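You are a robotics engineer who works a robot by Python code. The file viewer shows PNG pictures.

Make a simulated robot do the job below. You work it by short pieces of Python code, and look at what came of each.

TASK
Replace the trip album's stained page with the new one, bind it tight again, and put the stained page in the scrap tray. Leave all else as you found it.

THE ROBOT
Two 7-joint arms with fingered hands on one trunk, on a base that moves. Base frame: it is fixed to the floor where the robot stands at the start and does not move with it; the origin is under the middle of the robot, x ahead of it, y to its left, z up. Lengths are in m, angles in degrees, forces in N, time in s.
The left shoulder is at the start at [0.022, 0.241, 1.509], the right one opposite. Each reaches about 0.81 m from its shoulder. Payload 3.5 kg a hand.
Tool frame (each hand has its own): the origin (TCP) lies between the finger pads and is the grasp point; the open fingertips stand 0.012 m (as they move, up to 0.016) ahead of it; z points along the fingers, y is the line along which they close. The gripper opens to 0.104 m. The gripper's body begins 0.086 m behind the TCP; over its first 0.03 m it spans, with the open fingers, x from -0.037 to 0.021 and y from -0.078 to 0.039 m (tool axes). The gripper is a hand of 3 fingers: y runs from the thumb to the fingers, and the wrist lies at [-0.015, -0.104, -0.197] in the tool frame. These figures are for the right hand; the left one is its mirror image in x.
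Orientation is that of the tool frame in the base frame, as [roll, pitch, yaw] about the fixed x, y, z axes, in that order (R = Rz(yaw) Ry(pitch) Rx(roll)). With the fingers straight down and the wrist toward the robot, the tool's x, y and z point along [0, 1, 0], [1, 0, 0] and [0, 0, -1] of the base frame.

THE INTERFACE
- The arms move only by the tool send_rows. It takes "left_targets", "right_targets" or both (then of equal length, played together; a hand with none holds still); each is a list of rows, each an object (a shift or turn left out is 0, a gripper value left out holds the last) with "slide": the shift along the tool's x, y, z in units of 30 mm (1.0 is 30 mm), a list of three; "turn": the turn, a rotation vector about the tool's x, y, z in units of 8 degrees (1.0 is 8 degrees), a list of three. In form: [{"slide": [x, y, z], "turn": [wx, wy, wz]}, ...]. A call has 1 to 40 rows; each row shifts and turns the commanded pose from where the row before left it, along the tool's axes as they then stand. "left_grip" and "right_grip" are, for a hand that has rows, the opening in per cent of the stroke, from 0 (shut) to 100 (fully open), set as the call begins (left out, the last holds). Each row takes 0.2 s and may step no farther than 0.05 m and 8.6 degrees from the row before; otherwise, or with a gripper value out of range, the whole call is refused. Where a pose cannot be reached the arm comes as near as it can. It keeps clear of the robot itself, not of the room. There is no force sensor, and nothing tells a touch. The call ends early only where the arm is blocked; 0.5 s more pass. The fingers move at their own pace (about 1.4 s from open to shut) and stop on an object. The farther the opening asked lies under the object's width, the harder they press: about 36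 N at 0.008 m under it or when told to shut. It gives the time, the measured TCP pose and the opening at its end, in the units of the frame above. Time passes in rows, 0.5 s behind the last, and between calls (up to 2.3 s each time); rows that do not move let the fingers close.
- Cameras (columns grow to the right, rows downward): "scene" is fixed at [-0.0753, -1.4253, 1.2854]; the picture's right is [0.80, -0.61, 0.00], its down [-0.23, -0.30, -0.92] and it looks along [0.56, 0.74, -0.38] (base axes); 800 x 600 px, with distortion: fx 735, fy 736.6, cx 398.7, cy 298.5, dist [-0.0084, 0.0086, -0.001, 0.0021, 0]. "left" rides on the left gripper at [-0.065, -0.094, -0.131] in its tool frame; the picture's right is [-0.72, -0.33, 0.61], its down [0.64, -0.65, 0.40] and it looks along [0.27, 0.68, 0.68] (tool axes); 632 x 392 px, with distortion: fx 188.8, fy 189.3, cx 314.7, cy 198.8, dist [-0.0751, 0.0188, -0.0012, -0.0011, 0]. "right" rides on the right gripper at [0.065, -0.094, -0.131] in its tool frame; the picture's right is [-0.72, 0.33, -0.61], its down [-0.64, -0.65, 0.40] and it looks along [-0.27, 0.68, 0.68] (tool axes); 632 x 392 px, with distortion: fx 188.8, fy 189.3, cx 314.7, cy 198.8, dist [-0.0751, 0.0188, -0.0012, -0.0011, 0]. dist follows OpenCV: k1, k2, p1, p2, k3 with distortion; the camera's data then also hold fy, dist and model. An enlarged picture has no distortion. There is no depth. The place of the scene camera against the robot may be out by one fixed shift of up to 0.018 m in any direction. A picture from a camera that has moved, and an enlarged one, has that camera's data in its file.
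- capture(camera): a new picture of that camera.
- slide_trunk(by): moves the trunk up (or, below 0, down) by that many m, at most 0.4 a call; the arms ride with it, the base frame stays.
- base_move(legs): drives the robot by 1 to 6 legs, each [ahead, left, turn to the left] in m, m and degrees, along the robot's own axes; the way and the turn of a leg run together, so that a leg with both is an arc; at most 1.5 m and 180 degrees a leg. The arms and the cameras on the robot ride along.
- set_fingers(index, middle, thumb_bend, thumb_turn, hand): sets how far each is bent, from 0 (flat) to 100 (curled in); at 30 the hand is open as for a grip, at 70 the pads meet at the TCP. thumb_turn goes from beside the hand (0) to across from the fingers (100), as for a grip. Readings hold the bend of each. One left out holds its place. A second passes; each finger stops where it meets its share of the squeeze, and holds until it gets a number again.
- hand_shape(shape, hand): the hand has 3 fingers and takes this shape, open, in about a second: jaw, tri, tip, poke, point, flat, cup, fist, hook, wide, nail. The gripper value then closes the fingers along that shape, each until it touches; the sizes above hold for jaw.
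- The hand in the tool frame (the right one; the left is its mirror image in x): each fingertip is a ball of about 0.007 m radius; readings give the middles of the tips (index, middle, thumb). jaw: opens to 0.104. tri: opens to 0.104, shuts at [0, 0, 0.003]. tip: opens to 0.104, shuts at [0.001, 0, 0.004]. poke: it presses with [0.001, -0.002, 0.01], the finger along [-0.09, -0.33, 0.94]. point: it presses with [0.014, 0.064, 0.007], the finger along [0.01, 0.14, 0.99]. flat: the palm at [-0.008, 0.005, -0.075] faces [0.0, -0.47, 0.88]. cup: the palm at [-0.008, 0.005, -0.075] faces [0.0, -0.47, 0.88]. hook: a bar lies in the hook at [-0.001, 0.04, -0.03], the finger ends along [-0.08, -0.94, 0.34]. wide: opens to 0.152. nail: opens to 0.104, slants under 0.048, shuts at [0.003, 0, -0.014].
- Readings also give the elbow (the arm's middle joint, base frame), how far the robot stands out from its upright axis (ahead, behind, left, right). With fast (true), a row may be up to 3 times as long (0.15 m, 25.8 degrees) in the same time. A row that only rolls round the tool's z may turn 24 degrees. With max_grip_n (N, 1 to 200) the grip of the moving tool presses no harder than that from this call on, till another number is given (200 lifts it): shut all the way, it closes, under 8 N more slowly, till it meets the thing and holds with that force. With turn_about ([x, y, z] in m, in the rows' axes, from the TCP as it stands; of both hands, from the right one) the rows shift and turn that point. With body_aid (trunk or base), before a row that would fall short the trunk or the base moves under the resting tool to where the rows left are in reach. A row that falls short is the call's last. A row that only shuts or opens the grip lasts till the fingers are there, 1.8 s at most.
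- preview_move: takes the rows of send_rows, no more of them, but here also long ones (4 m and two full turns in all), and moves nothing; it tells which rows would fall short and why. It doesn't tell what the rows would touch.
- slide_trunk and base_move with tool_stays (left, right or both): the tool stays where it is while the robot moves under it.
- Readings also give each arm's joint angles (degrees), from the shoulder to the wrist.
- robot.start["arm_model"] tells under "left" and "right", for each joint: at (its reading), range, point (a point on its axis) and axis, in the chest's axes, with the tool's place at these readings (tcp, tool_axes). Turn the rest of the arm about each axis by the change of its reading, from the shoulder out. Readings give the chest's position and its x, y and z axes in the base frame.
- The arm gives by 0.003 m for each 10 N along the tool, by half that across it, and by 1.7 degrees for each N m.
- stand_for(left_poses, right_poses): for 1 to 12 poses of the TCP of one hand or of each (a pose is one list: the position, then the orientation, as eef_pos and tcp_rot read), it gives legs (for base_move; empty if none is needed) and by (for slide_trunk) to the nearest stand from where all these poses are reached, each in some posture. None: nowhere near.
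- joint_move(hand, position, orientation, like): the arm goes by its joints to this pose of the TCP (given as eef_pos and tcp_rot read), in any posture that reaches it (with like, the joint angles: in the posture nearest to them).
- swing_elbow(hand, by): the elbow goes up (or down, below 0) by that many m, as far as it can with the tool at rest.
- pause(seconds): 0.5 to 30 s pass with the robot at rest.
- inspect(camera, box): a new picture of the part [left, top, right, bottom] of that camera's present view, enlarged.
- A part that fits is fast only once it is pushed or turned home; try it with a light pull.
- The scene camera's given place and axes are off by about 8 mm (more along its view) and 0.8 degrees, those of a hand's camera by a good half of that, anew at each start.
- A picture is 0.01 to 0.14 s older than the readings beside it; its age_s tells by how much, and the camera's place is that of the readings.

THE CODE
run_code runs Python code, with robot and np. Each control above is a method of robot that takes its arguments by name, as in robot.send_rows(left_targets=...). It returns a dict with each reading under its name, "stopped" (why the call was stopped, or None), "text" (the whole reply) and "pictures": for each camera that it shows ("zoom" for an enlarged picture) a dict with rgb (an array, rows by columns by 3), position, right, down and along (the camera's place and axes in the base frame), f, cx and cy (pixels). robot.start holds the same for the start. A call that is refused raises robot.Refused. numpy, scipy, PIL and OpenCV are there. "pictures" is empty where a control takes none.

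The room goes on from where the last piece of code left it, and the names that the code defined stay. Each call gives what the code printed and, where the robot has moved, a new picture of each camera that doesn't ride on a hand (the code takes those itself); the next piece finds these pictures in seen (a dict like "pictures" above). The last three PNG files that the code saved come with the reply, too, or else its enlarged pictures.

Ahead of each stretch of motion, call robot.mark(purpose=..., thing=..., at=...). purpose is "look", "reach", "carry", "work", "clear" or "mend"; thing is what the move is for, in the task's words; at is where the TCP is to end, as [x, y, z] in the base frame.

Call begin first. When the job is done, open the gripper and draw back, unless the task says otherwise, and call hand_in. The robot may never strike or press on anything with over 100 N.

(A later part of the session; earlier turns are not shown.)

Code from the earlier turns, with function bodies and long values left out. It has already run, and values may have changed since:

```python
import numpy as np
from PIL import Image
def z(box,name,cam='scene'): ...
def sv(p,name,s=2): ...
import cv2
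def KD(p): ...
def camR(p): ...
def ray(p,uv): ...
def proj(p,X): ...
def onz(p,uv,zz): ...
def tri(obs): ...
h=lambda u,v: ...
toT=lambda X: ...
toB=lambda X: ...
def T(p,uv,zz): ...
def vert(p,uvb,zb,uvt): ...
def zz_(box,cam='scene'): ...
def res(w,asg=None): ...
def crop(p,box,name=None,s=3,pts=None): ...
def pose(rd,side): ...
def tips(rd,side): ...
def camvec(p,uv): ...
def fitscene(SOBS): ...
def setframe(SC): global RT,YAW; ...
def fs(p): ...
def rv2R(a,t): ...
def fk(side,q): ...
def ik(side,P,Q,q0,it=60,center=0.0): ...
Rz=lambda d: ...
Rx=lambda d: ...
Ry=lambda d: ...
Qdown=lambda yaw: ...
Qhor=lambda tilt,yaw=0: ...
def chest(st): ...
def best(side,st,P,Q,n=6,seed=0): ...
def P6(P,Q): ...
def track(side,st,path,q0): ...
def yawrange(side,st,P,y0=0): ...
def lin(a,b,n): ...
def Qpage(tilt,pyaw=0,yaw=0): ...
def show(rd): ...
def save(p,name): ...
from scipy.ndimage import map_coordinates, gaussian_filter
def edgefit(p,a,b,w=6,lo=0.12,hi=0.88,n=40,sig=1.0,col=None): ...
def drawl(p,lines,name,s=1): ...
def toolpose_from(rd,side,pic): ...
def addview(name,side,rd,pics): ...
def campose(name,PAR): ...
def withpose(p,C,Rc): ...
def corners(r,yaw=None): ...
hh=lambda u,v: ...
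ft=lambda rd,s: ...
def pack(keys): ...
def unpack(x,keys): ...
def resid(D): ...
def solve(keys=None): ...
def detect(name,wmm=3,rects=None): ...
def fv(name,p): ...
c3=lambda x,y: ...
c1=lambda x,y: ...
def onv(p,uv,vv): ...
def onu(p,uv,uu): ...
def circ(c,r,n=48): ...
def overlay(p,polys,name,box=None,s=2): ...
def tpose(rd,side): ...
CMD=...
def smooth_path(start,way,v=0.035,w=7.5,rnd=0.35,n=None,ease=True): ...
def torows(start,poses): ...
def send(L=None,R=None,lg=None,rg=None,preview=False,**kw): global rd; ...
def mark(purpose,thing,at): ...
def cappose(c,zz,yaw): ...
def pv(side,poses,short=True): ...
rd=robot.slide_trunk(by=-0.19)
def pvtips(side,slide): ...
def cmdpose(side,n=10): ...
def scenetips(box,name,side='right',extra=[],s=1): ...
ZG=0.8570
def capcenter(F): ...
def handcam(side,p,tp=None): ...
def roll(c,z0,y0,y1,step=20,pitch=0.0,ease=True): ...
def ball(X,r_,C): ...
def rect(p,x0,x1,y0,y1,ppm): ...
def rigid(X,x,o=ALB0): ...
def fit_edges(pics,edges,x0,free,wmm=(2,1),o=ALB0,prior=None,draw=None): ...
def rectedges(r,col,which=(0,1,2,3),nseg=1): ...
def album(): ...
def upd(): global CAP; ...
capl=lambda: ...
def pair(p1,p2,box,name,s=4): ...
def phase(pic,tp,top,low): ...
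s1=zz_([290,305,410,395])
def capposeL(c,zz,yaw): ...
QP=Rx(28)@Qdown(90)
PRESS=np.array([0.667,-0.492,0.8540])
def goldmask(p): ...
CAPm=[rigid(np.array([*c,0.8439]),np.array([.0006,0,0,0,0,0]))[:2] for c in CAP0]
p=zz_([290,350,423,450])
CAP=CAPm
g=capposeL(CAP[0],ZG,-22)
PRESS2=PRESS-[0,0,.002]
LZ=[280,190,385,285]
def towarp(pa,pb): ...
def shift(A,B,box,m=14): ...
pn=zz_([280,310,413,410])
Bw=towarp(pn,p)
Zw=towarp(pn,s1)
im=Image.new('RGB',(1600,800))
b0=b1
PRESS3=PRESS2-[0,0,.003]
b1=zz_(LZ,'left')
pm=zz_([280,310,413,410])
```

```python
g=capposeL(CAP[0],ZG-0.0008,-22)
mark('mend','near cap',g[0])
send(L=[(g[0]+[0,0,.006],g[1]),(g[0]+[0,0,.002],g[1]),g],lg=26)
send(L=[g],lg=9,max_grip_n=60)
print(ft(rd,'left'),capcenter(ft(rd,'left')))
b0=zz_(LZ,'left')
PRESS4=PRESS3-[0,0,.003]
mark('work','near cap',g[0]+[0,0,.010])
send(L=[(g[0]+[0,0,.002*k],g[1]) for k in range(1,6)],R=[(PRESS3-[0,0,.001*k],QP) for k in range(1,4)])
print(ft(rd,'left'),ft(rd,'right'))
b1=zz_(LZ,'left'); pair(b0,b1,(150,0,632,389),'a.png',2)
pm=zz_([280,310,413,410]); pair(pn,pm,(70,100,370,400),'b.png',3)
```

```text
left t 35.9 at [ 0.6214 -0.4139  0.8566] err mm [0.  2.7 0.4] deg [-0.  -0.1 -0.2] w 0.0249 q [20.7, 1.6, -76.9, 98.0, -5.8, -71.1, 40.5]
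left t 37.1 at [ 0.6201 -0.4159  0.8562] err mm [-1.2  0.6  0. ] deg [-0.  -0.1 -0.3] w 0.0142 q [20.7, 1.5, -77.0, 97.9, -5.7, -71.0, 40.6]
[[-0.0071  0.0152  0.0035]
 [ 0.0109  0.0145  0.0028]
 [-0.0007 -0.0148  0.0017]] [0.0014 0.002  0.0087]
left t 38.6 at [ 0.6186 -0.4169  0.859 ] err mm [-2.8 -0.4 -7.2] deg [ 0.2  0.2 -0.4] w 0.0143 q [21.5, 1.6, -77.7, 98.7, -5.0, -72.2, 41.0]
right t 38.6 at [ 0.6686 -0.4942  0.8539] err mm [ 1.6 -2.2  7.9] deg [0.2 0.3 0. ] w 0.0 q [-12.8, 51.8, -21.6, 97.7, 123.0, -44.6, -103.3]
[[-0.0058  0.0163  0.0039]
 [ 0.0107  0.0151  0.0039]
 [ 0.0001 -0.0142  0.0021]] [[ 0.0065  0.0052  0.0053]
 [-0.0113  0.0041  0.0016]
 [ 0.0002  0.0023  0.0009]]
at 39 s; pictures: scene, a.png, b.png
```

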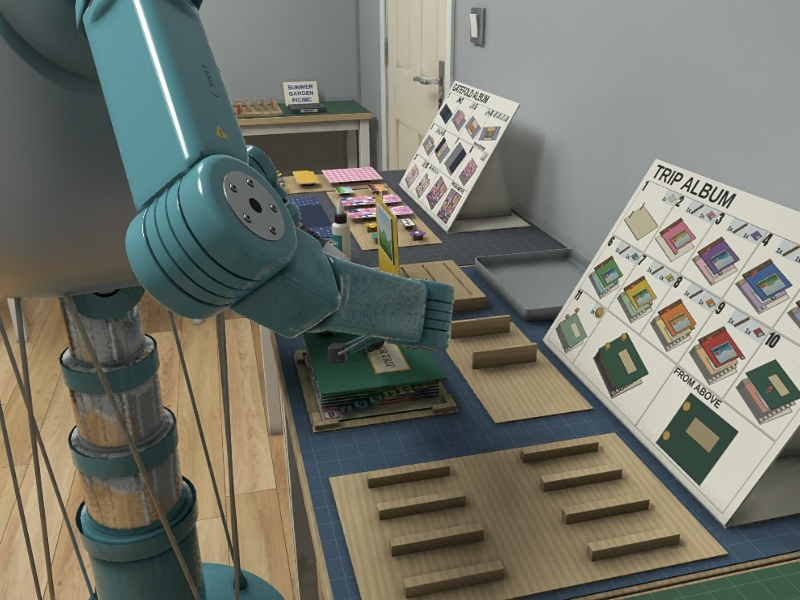

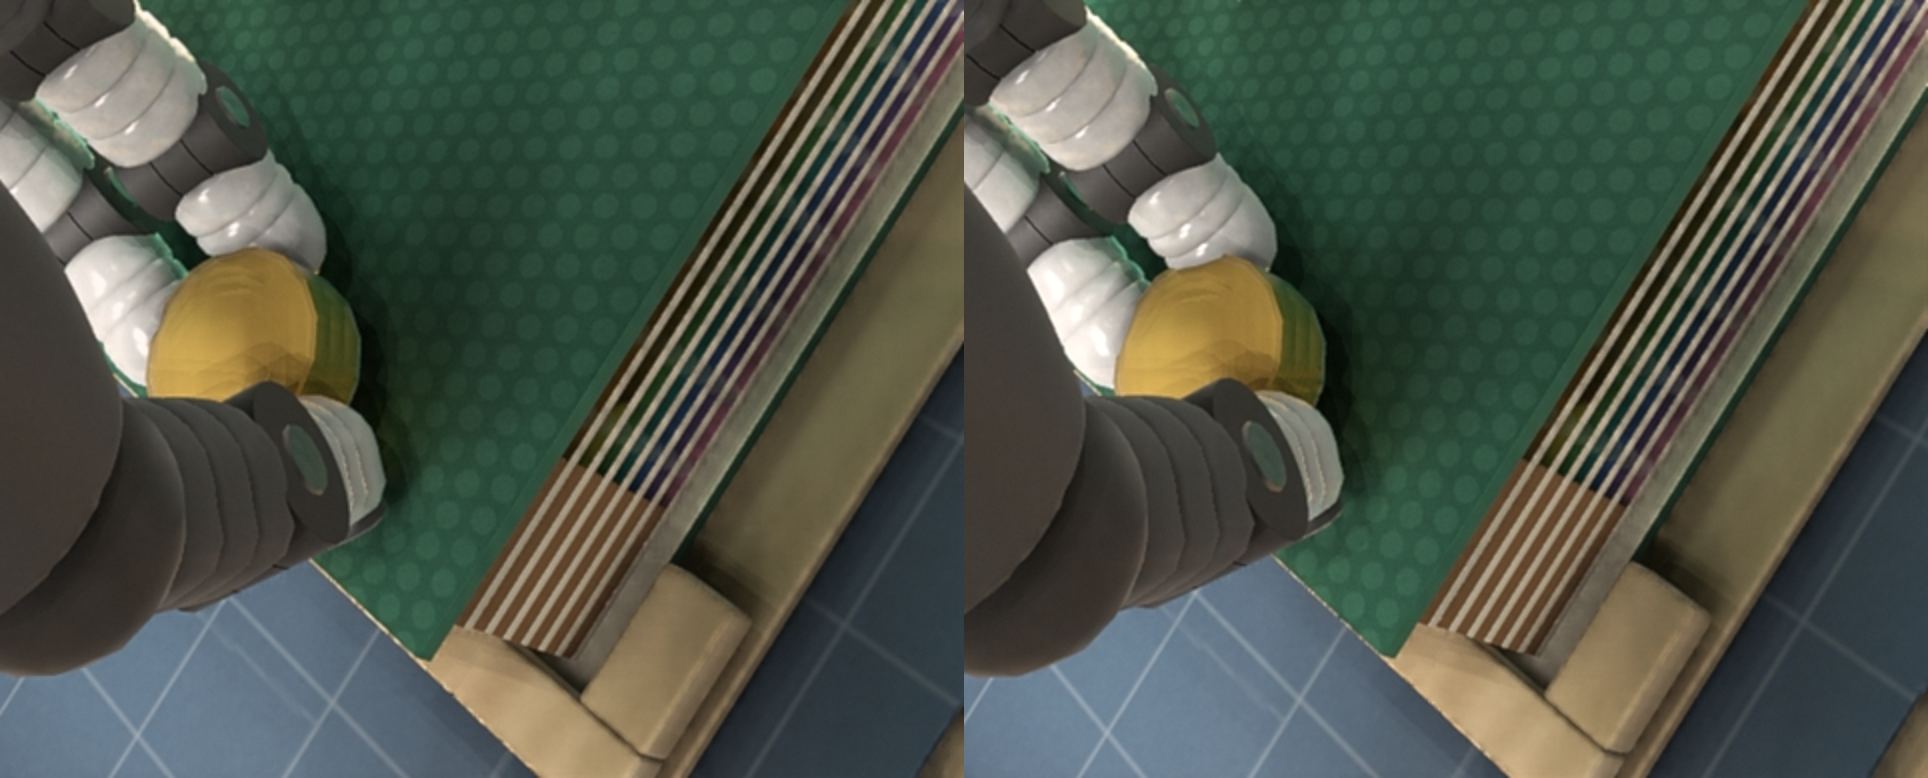

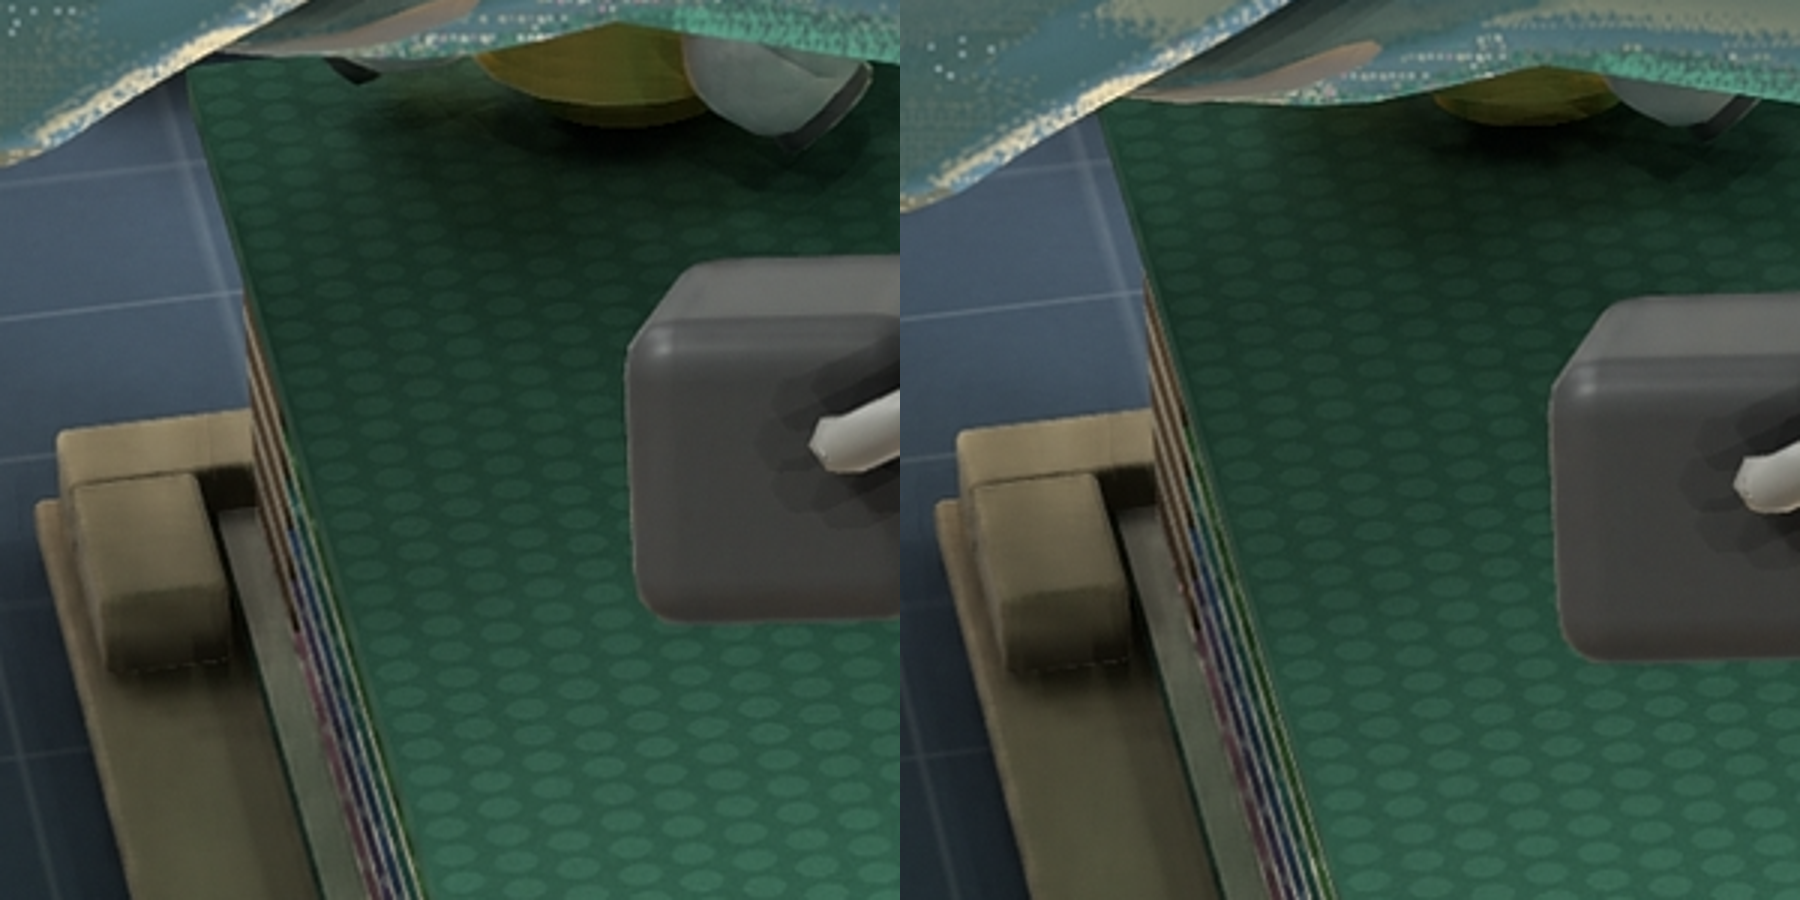

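```python
z1=ZG+0.001
ps=[capposeL(CAP[0],ZG+.005,-22),capposeL(CAP[0],z1,-22)]+[capposeL(CAP[0],z1,y) for y in [-18,-12,-6,0,6,12]]
t=pv('left',ps); print(t); assert 'short' not in t
b0=zz_([287,200,362,255],'left')
mark('work','near cap',ps[-1][0])
send(L=ps)
print(ft(rd,'left'),ft(rd,'right'))
b1=zz_([287,200,362,255],'left'); pair(b0,b1,(130,60,430,380),'a.png',3)
pm=zz_([280,310,413,410]); pair(pn,pm,(70,100,370,400),'b.png',3)
sv(zz_([250,140,355,205],'right'),'c.png')
```

```text
every row is in reach
left t 41.3 at [ 0.6204 -0.4167  0.8578] err mm [-1.7  0.5 -0.2] deg [-0.1 -0.   0. ] w 0.0141 q [28.5, -7.4, -90.0, 89.2, -11.3, -92.6, 83.5]
[[-0.0081  0.014   0.004 ]
 [ 0.0108  0.0137  0.0038]
 [-0.0024 -0.0158  0.0033]] [[ 0.0065  0.0052  0.0053]
 [-0.0105  0.0028  0.0016]
 [-0.0009  0.0025  0.0002]]
at 42 s; pictures: scene, a.png, b.png, c.png
```

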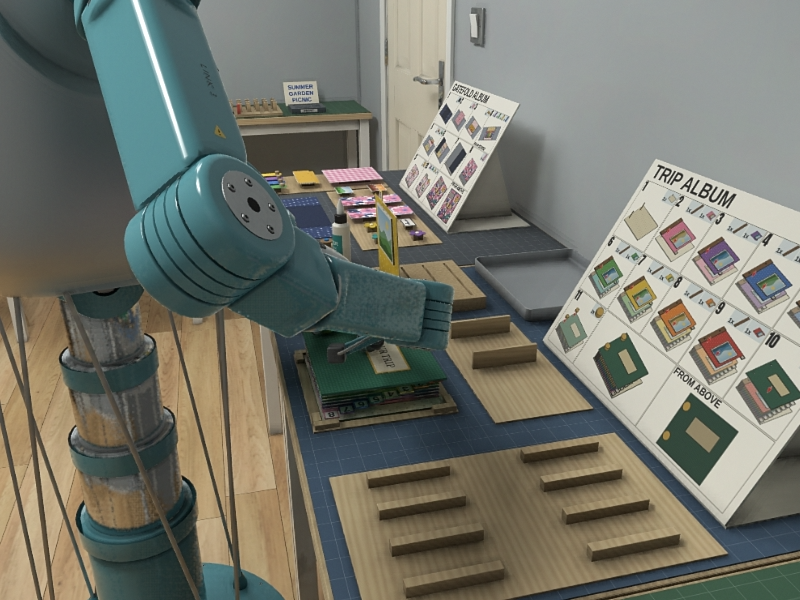

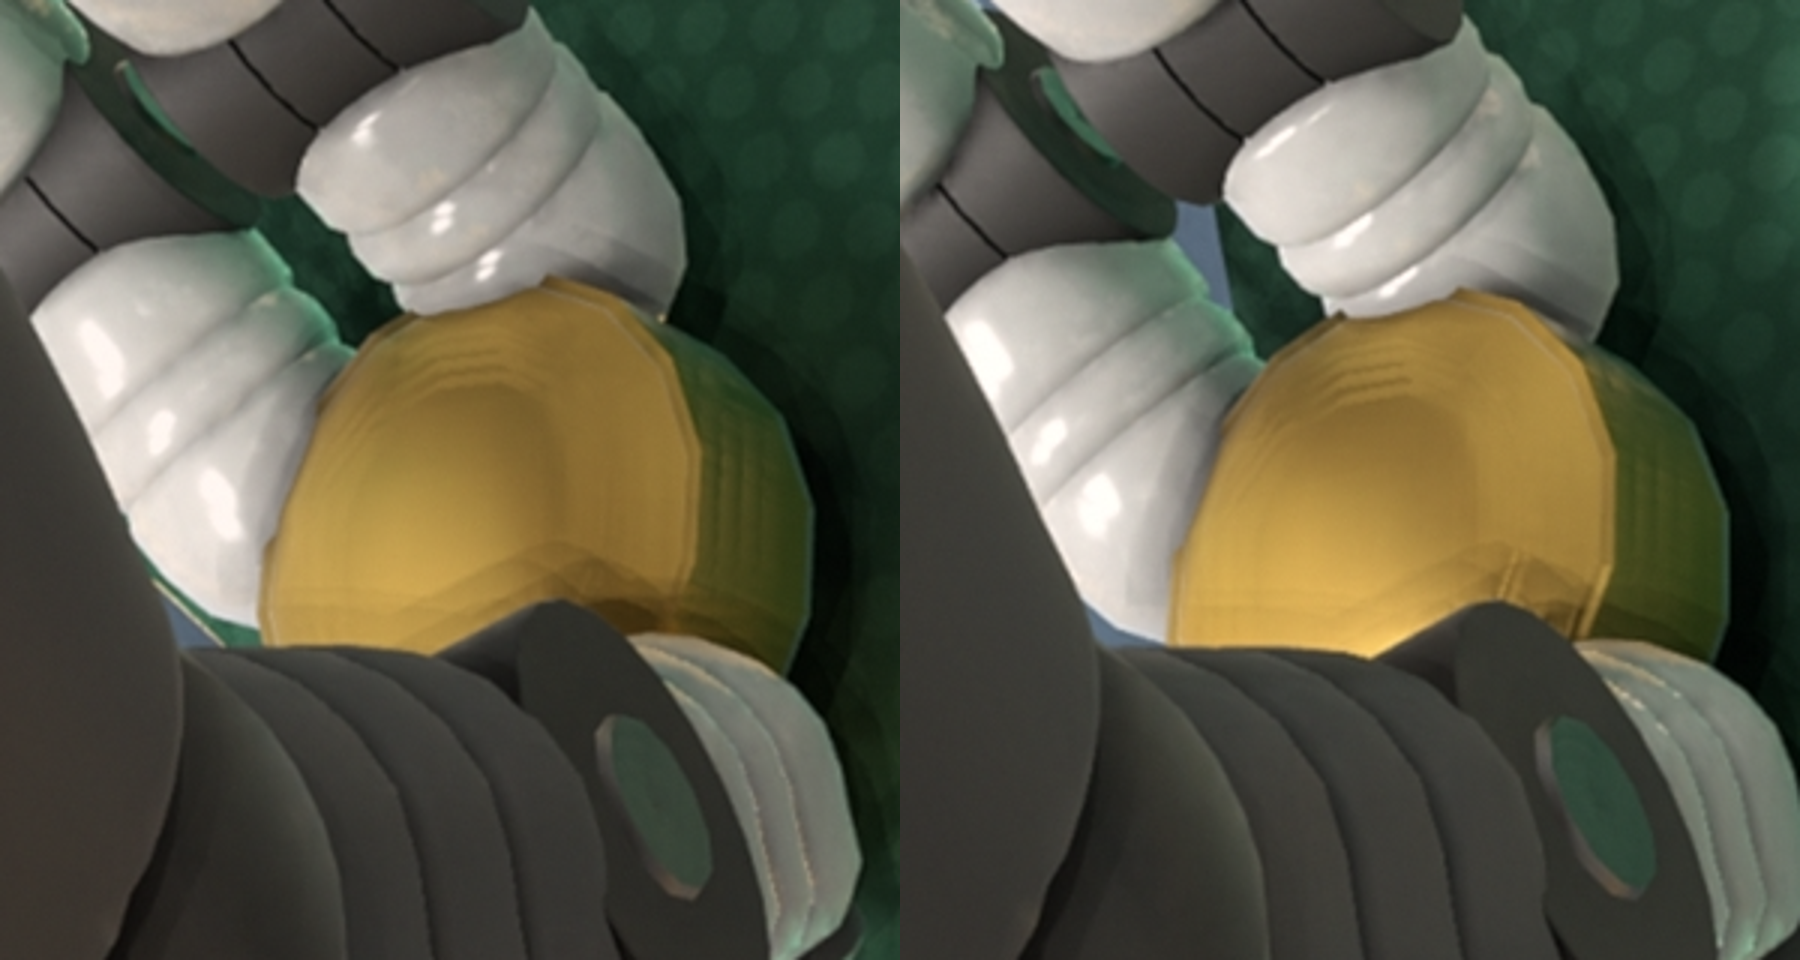

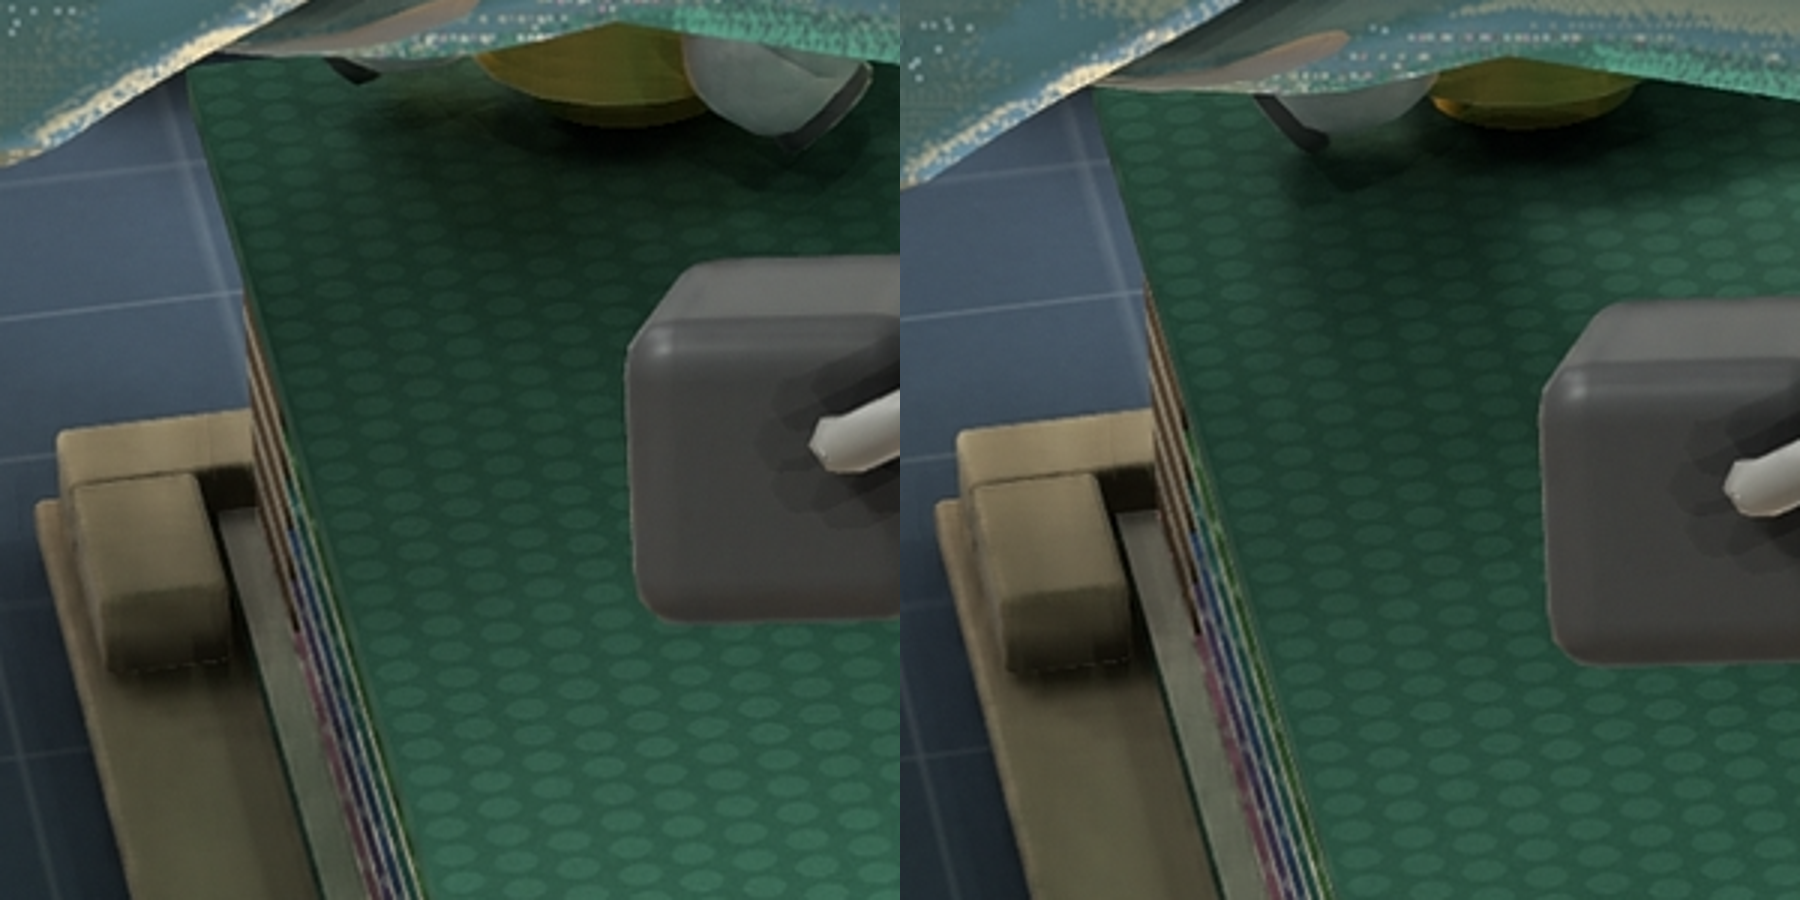

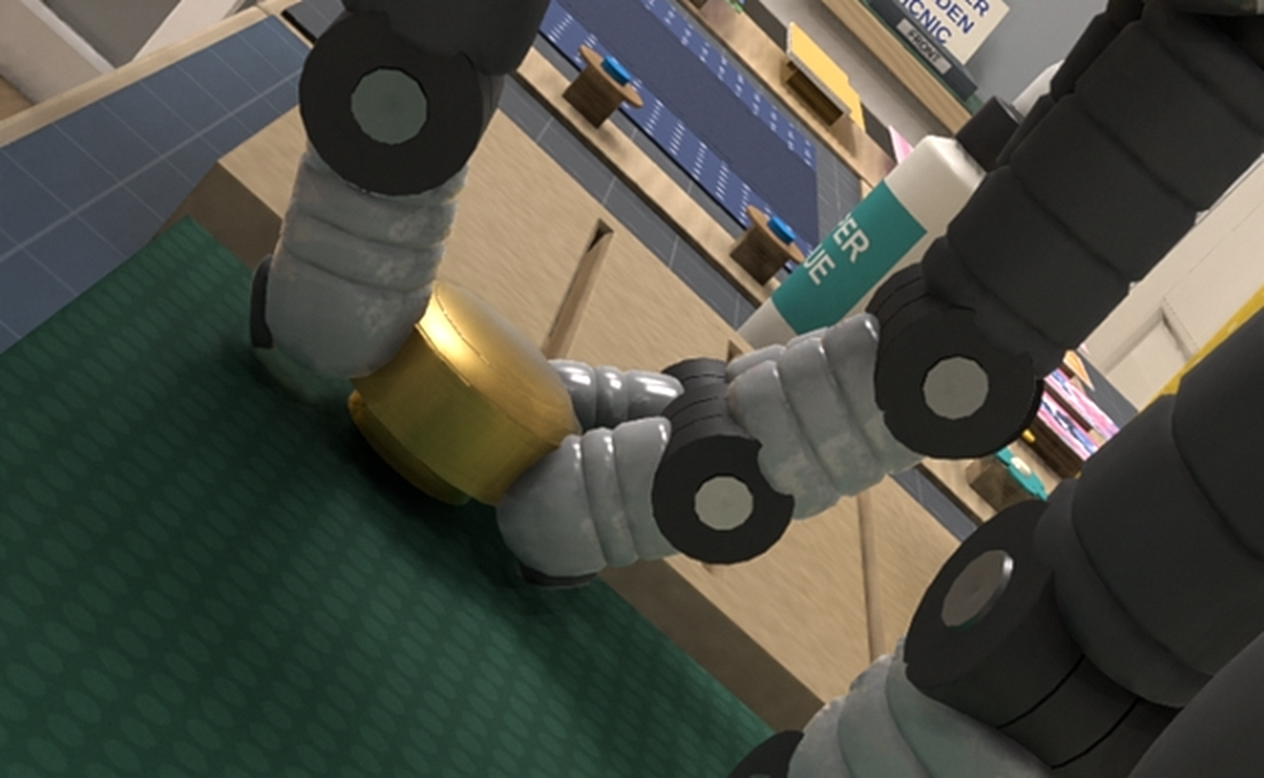

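```python
b0=b1; r0=zz_([250,140,355,205],'right')
mark('work','near cap',capposeL(CAP[0],z1+.004,12)[0])
send(L=[capposeL(CAP[0],z1+d,12) for d in (.0013,.0027,.004)])
b1=zz_([287,200,362,255],'left'); pair(b0,b1,(130,60,430,380),'a.png',3)
r1=zz_([250,140,355,205],'right'); pair(r0,r1,(140,110,340,290),'b.png',4)
print(shift(r0['rgb'],r1['rgb'],(185,150,270,245)))
```

```text
left t 43.0 at [ 0.6208 -0.4166  0.8588] err mm [-1.3  0.6 -3.2] deg [0.1 0.1 0.1] w 0.0147 q [29.7, -7.5, -91.1, 89.5, -10.0, -93.3, 84.6]
[0.57 0.46 0.92]
at 43 s; pictures: scene, a.png, b.png
```

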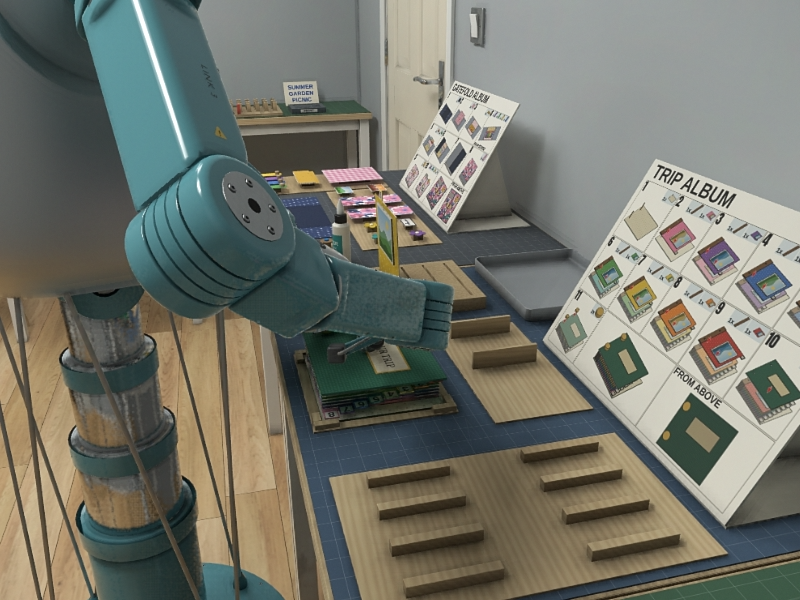

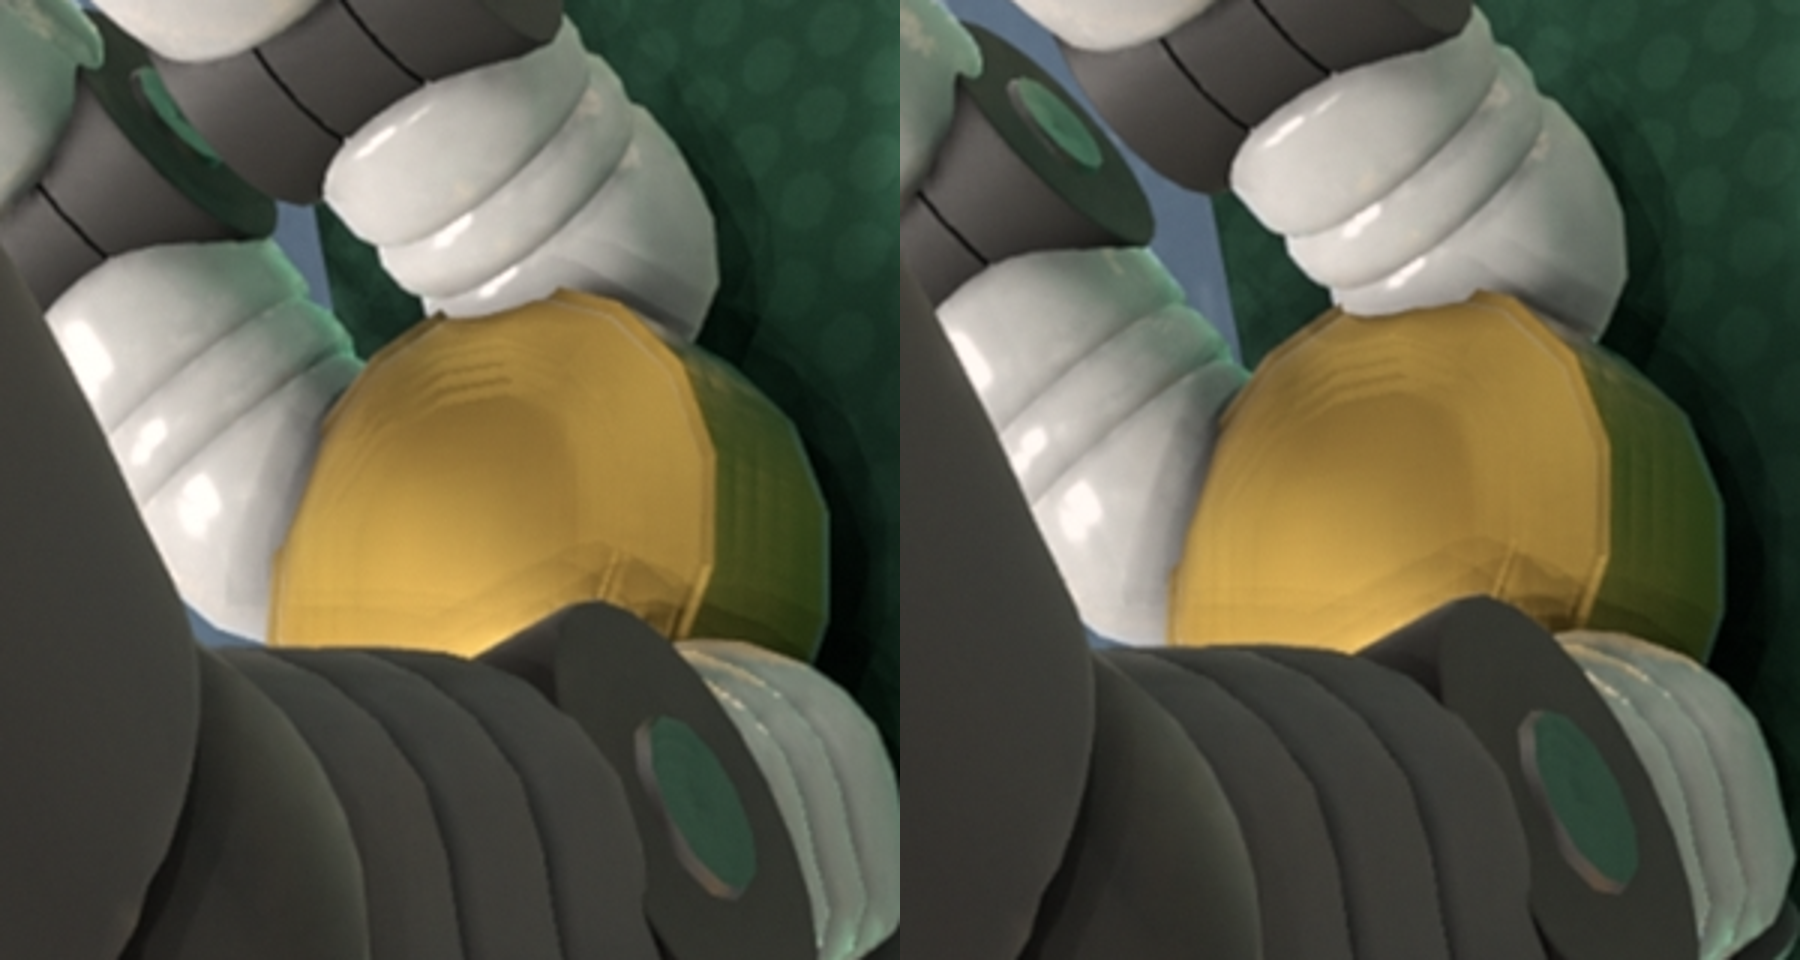

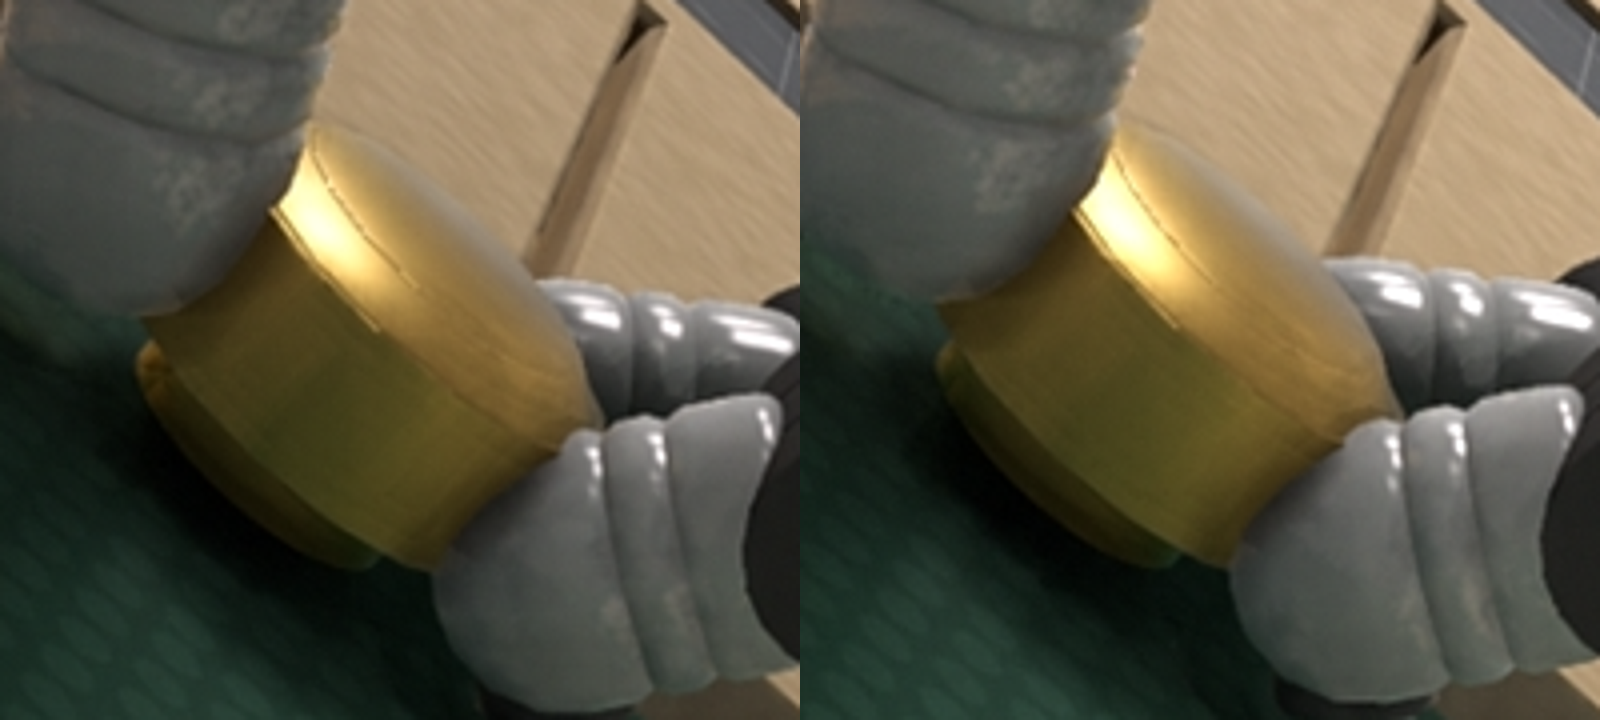

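```python
gF=capposeL(CAP[1],ZG-0.0005,-50)
up=capposeL(CAP[0],0.883,8)
ps=[capposeL(CAP[0],z1+.001,12)]*2+smooth_path(capposeL(CAP[0],z1+.001,12),[up,capposeL(CAP[1],0.885,-46),(gF[0]+[0,0,.012],gF[1])],v=.022,w=8)
t=pv('left',ps+[gF]+[capposeL(CAP[1],ZG,y) for y in (-40,-30,-16)]); print(len(ps),t); assert 'short' not in t
mark('reach','far screw cap',gF[0])
send(L=ps,R=[(PRESS3-[0,0,.002],QP),(PRESS3-[0,0,.001],QP),(PRESS3,QP),(PRESS3+[0,0,.001],QP)],lg=34)
Lb=zz_([280,190,385,285],'left')
overlay(handcam('left',Lb),[circ([*CAP[1],zz],.0125) for zz in (0.8573,0.8487)],'a.png')
sv(robot.capture(camera='right')['pictures']['right'],'b.png'); sv(robot.capture(camera='left')['pictures']['left'],'c.png')
```

```text
13 every row is in reach
left t 46.4 at [ 0.7094 -0.416   0.8694] err mm [-1.6 -0.3  0.9] deg [-0.  -0.3 -0.2] w 0.0343 q [59.3, -1.0, -99.6, 78.9, 41.3, -41.9, 26.6]
right t 46.4 at [ 0.6671 -0.4915  0.8531] err mm [0.1 0.5 3.1] deg [-0.1  0.3 -0.1] w 0.0 q [-12.6, 51.6, -21.8, 97.6, 122.7, -44.4, -103.0]
at 46 s; pictures: scene, a.png, b.png, c.png
```

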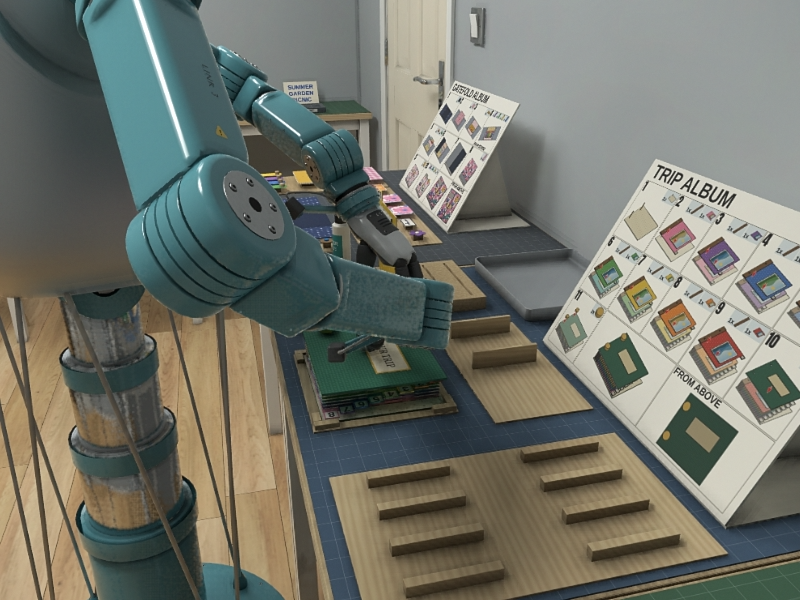

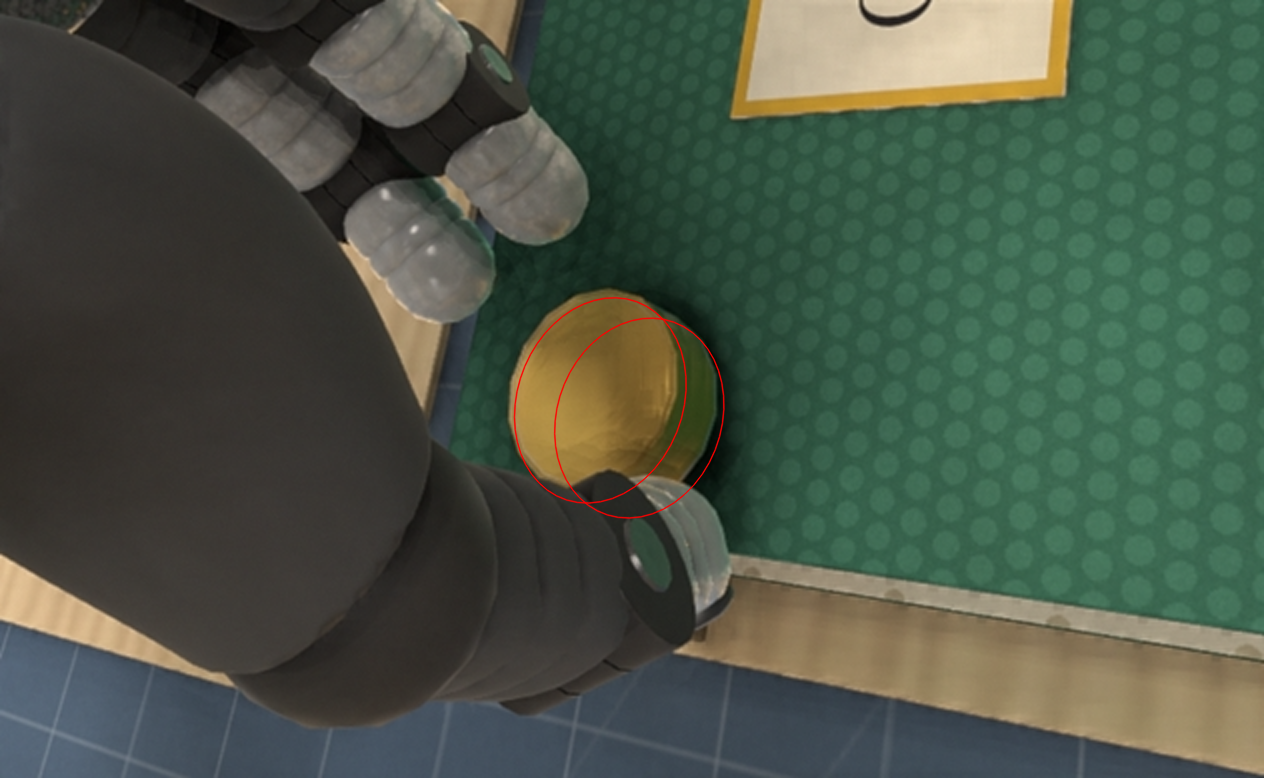

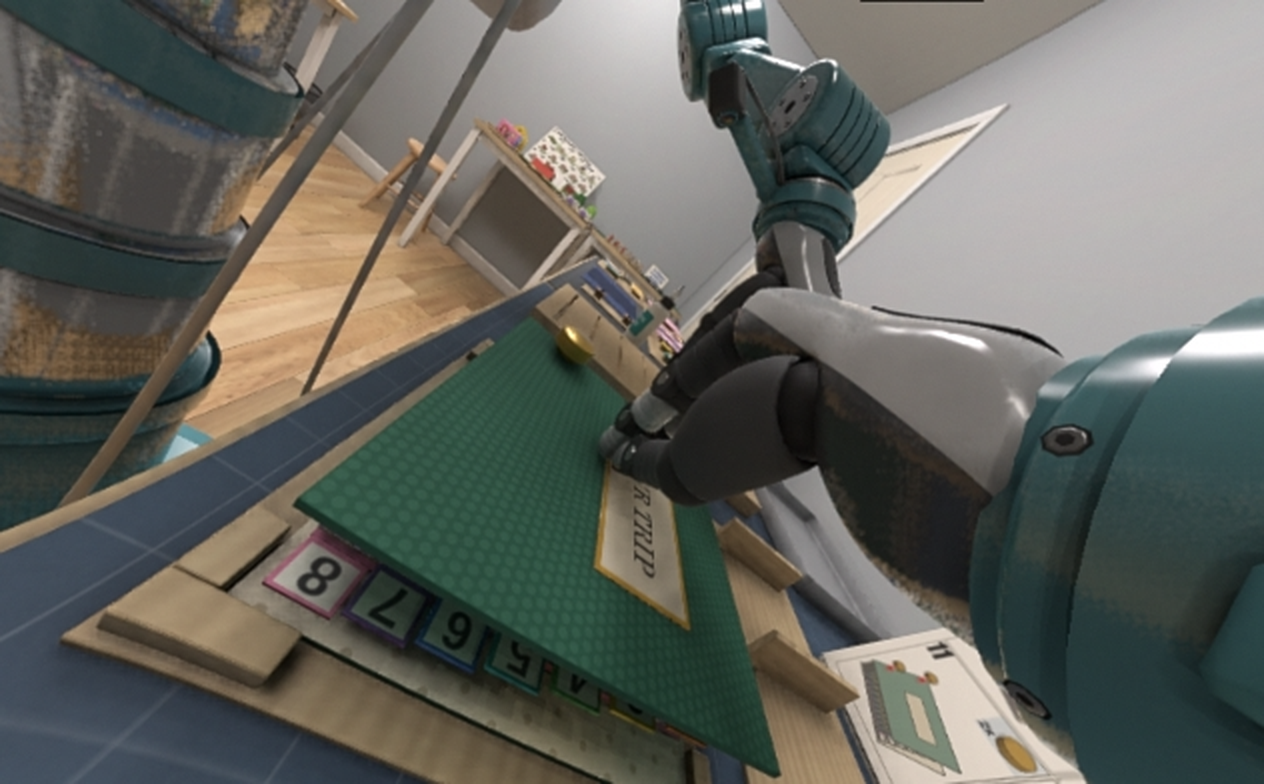

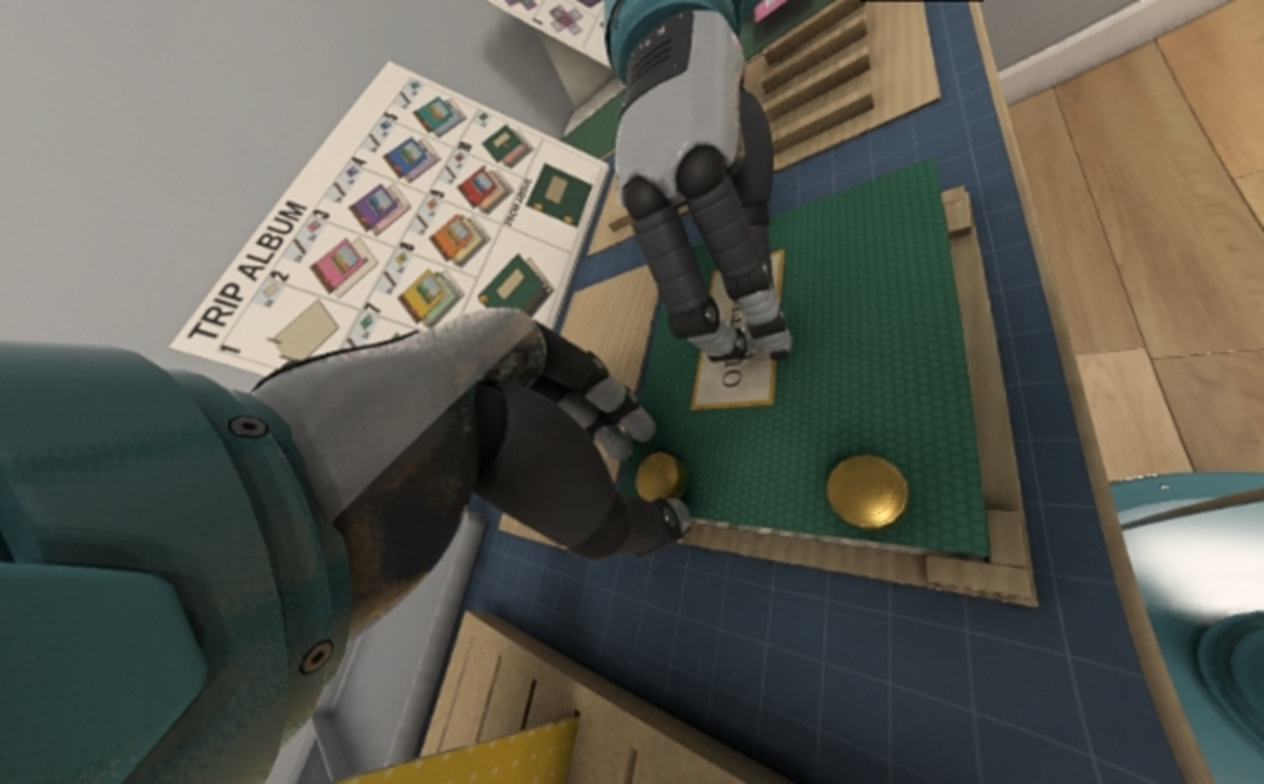

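```python
cF=CAP[1]+[0.0008,-0.0007]
gF=capposeL(cF,ZG-0.0003,-50)
mark('reach','far screw cap',gF[0])
send(L=[(gF[0]+[0,0,.006],gF[1]),(gF[0]+[0,0,.0015],gF[1]),gF],lg=27)
send(L=[gF],lg=9,max_grip_n=60)
print(ft(rd,'left'),capcenter(ft(rd,'left')))
b0=zz_([287,200,362,255],'left')
ps=[capposeL(cF,ZG,y) for y in [-46,-40,-34,-28,-22,-16]]
mark('work','far screw cap',ps[-1][0])
send(L=ps)
print(ft(rd,'left'),capcenter(ft(rd,'left')))
b1=zz_([287,200,362,255],'left'); pair(b0,b1,(130,60,430,380),'a.png',3)
```

```text
left t 47.5 at [ 0.712  -0.4161  0.8575] err mm [0.2 0.3 0.8] deg [-0.  -0.3 -0.1] w 0.0252 q [58.3, -1.6, -100.0, 76.5, 41.2, -40.4, 25.8]
left t 48.9 at [ 0.7119 -0.4153  0.8581] err mm [0.1 1.1 1.4] deg [-0.  -0.1  0.1] w 0.0125 q [58.2, -1.4, -99.9, 76.6, 41.1, -40.4, 25.8]
[[-0.0104  0.0151  0.0045]
 [ 0.0108  0.0132  0.0032]
 [ 0.0009 -0.0147  0.0029]] [-0.0009  0.0024  0.0089]
left t 50.5 at [ 0.7107 -0.4209  0.8578] err mm [-1.6 -3.5  0.8] deg [-0.5  0.  -0.8] w 0.014 q [44.4, -5.4, -89.4, 79.0, 10.5, -64.0, 58.9]
[[-0.0063  0.0115  0.0027]
 [ 0.0111  0.0156  0.0034]
 [ 0.0021 -0.015   0.003 ]] [0.0053 0.0014 0.0084]
at 51 s; pictures: scene, a.png
```

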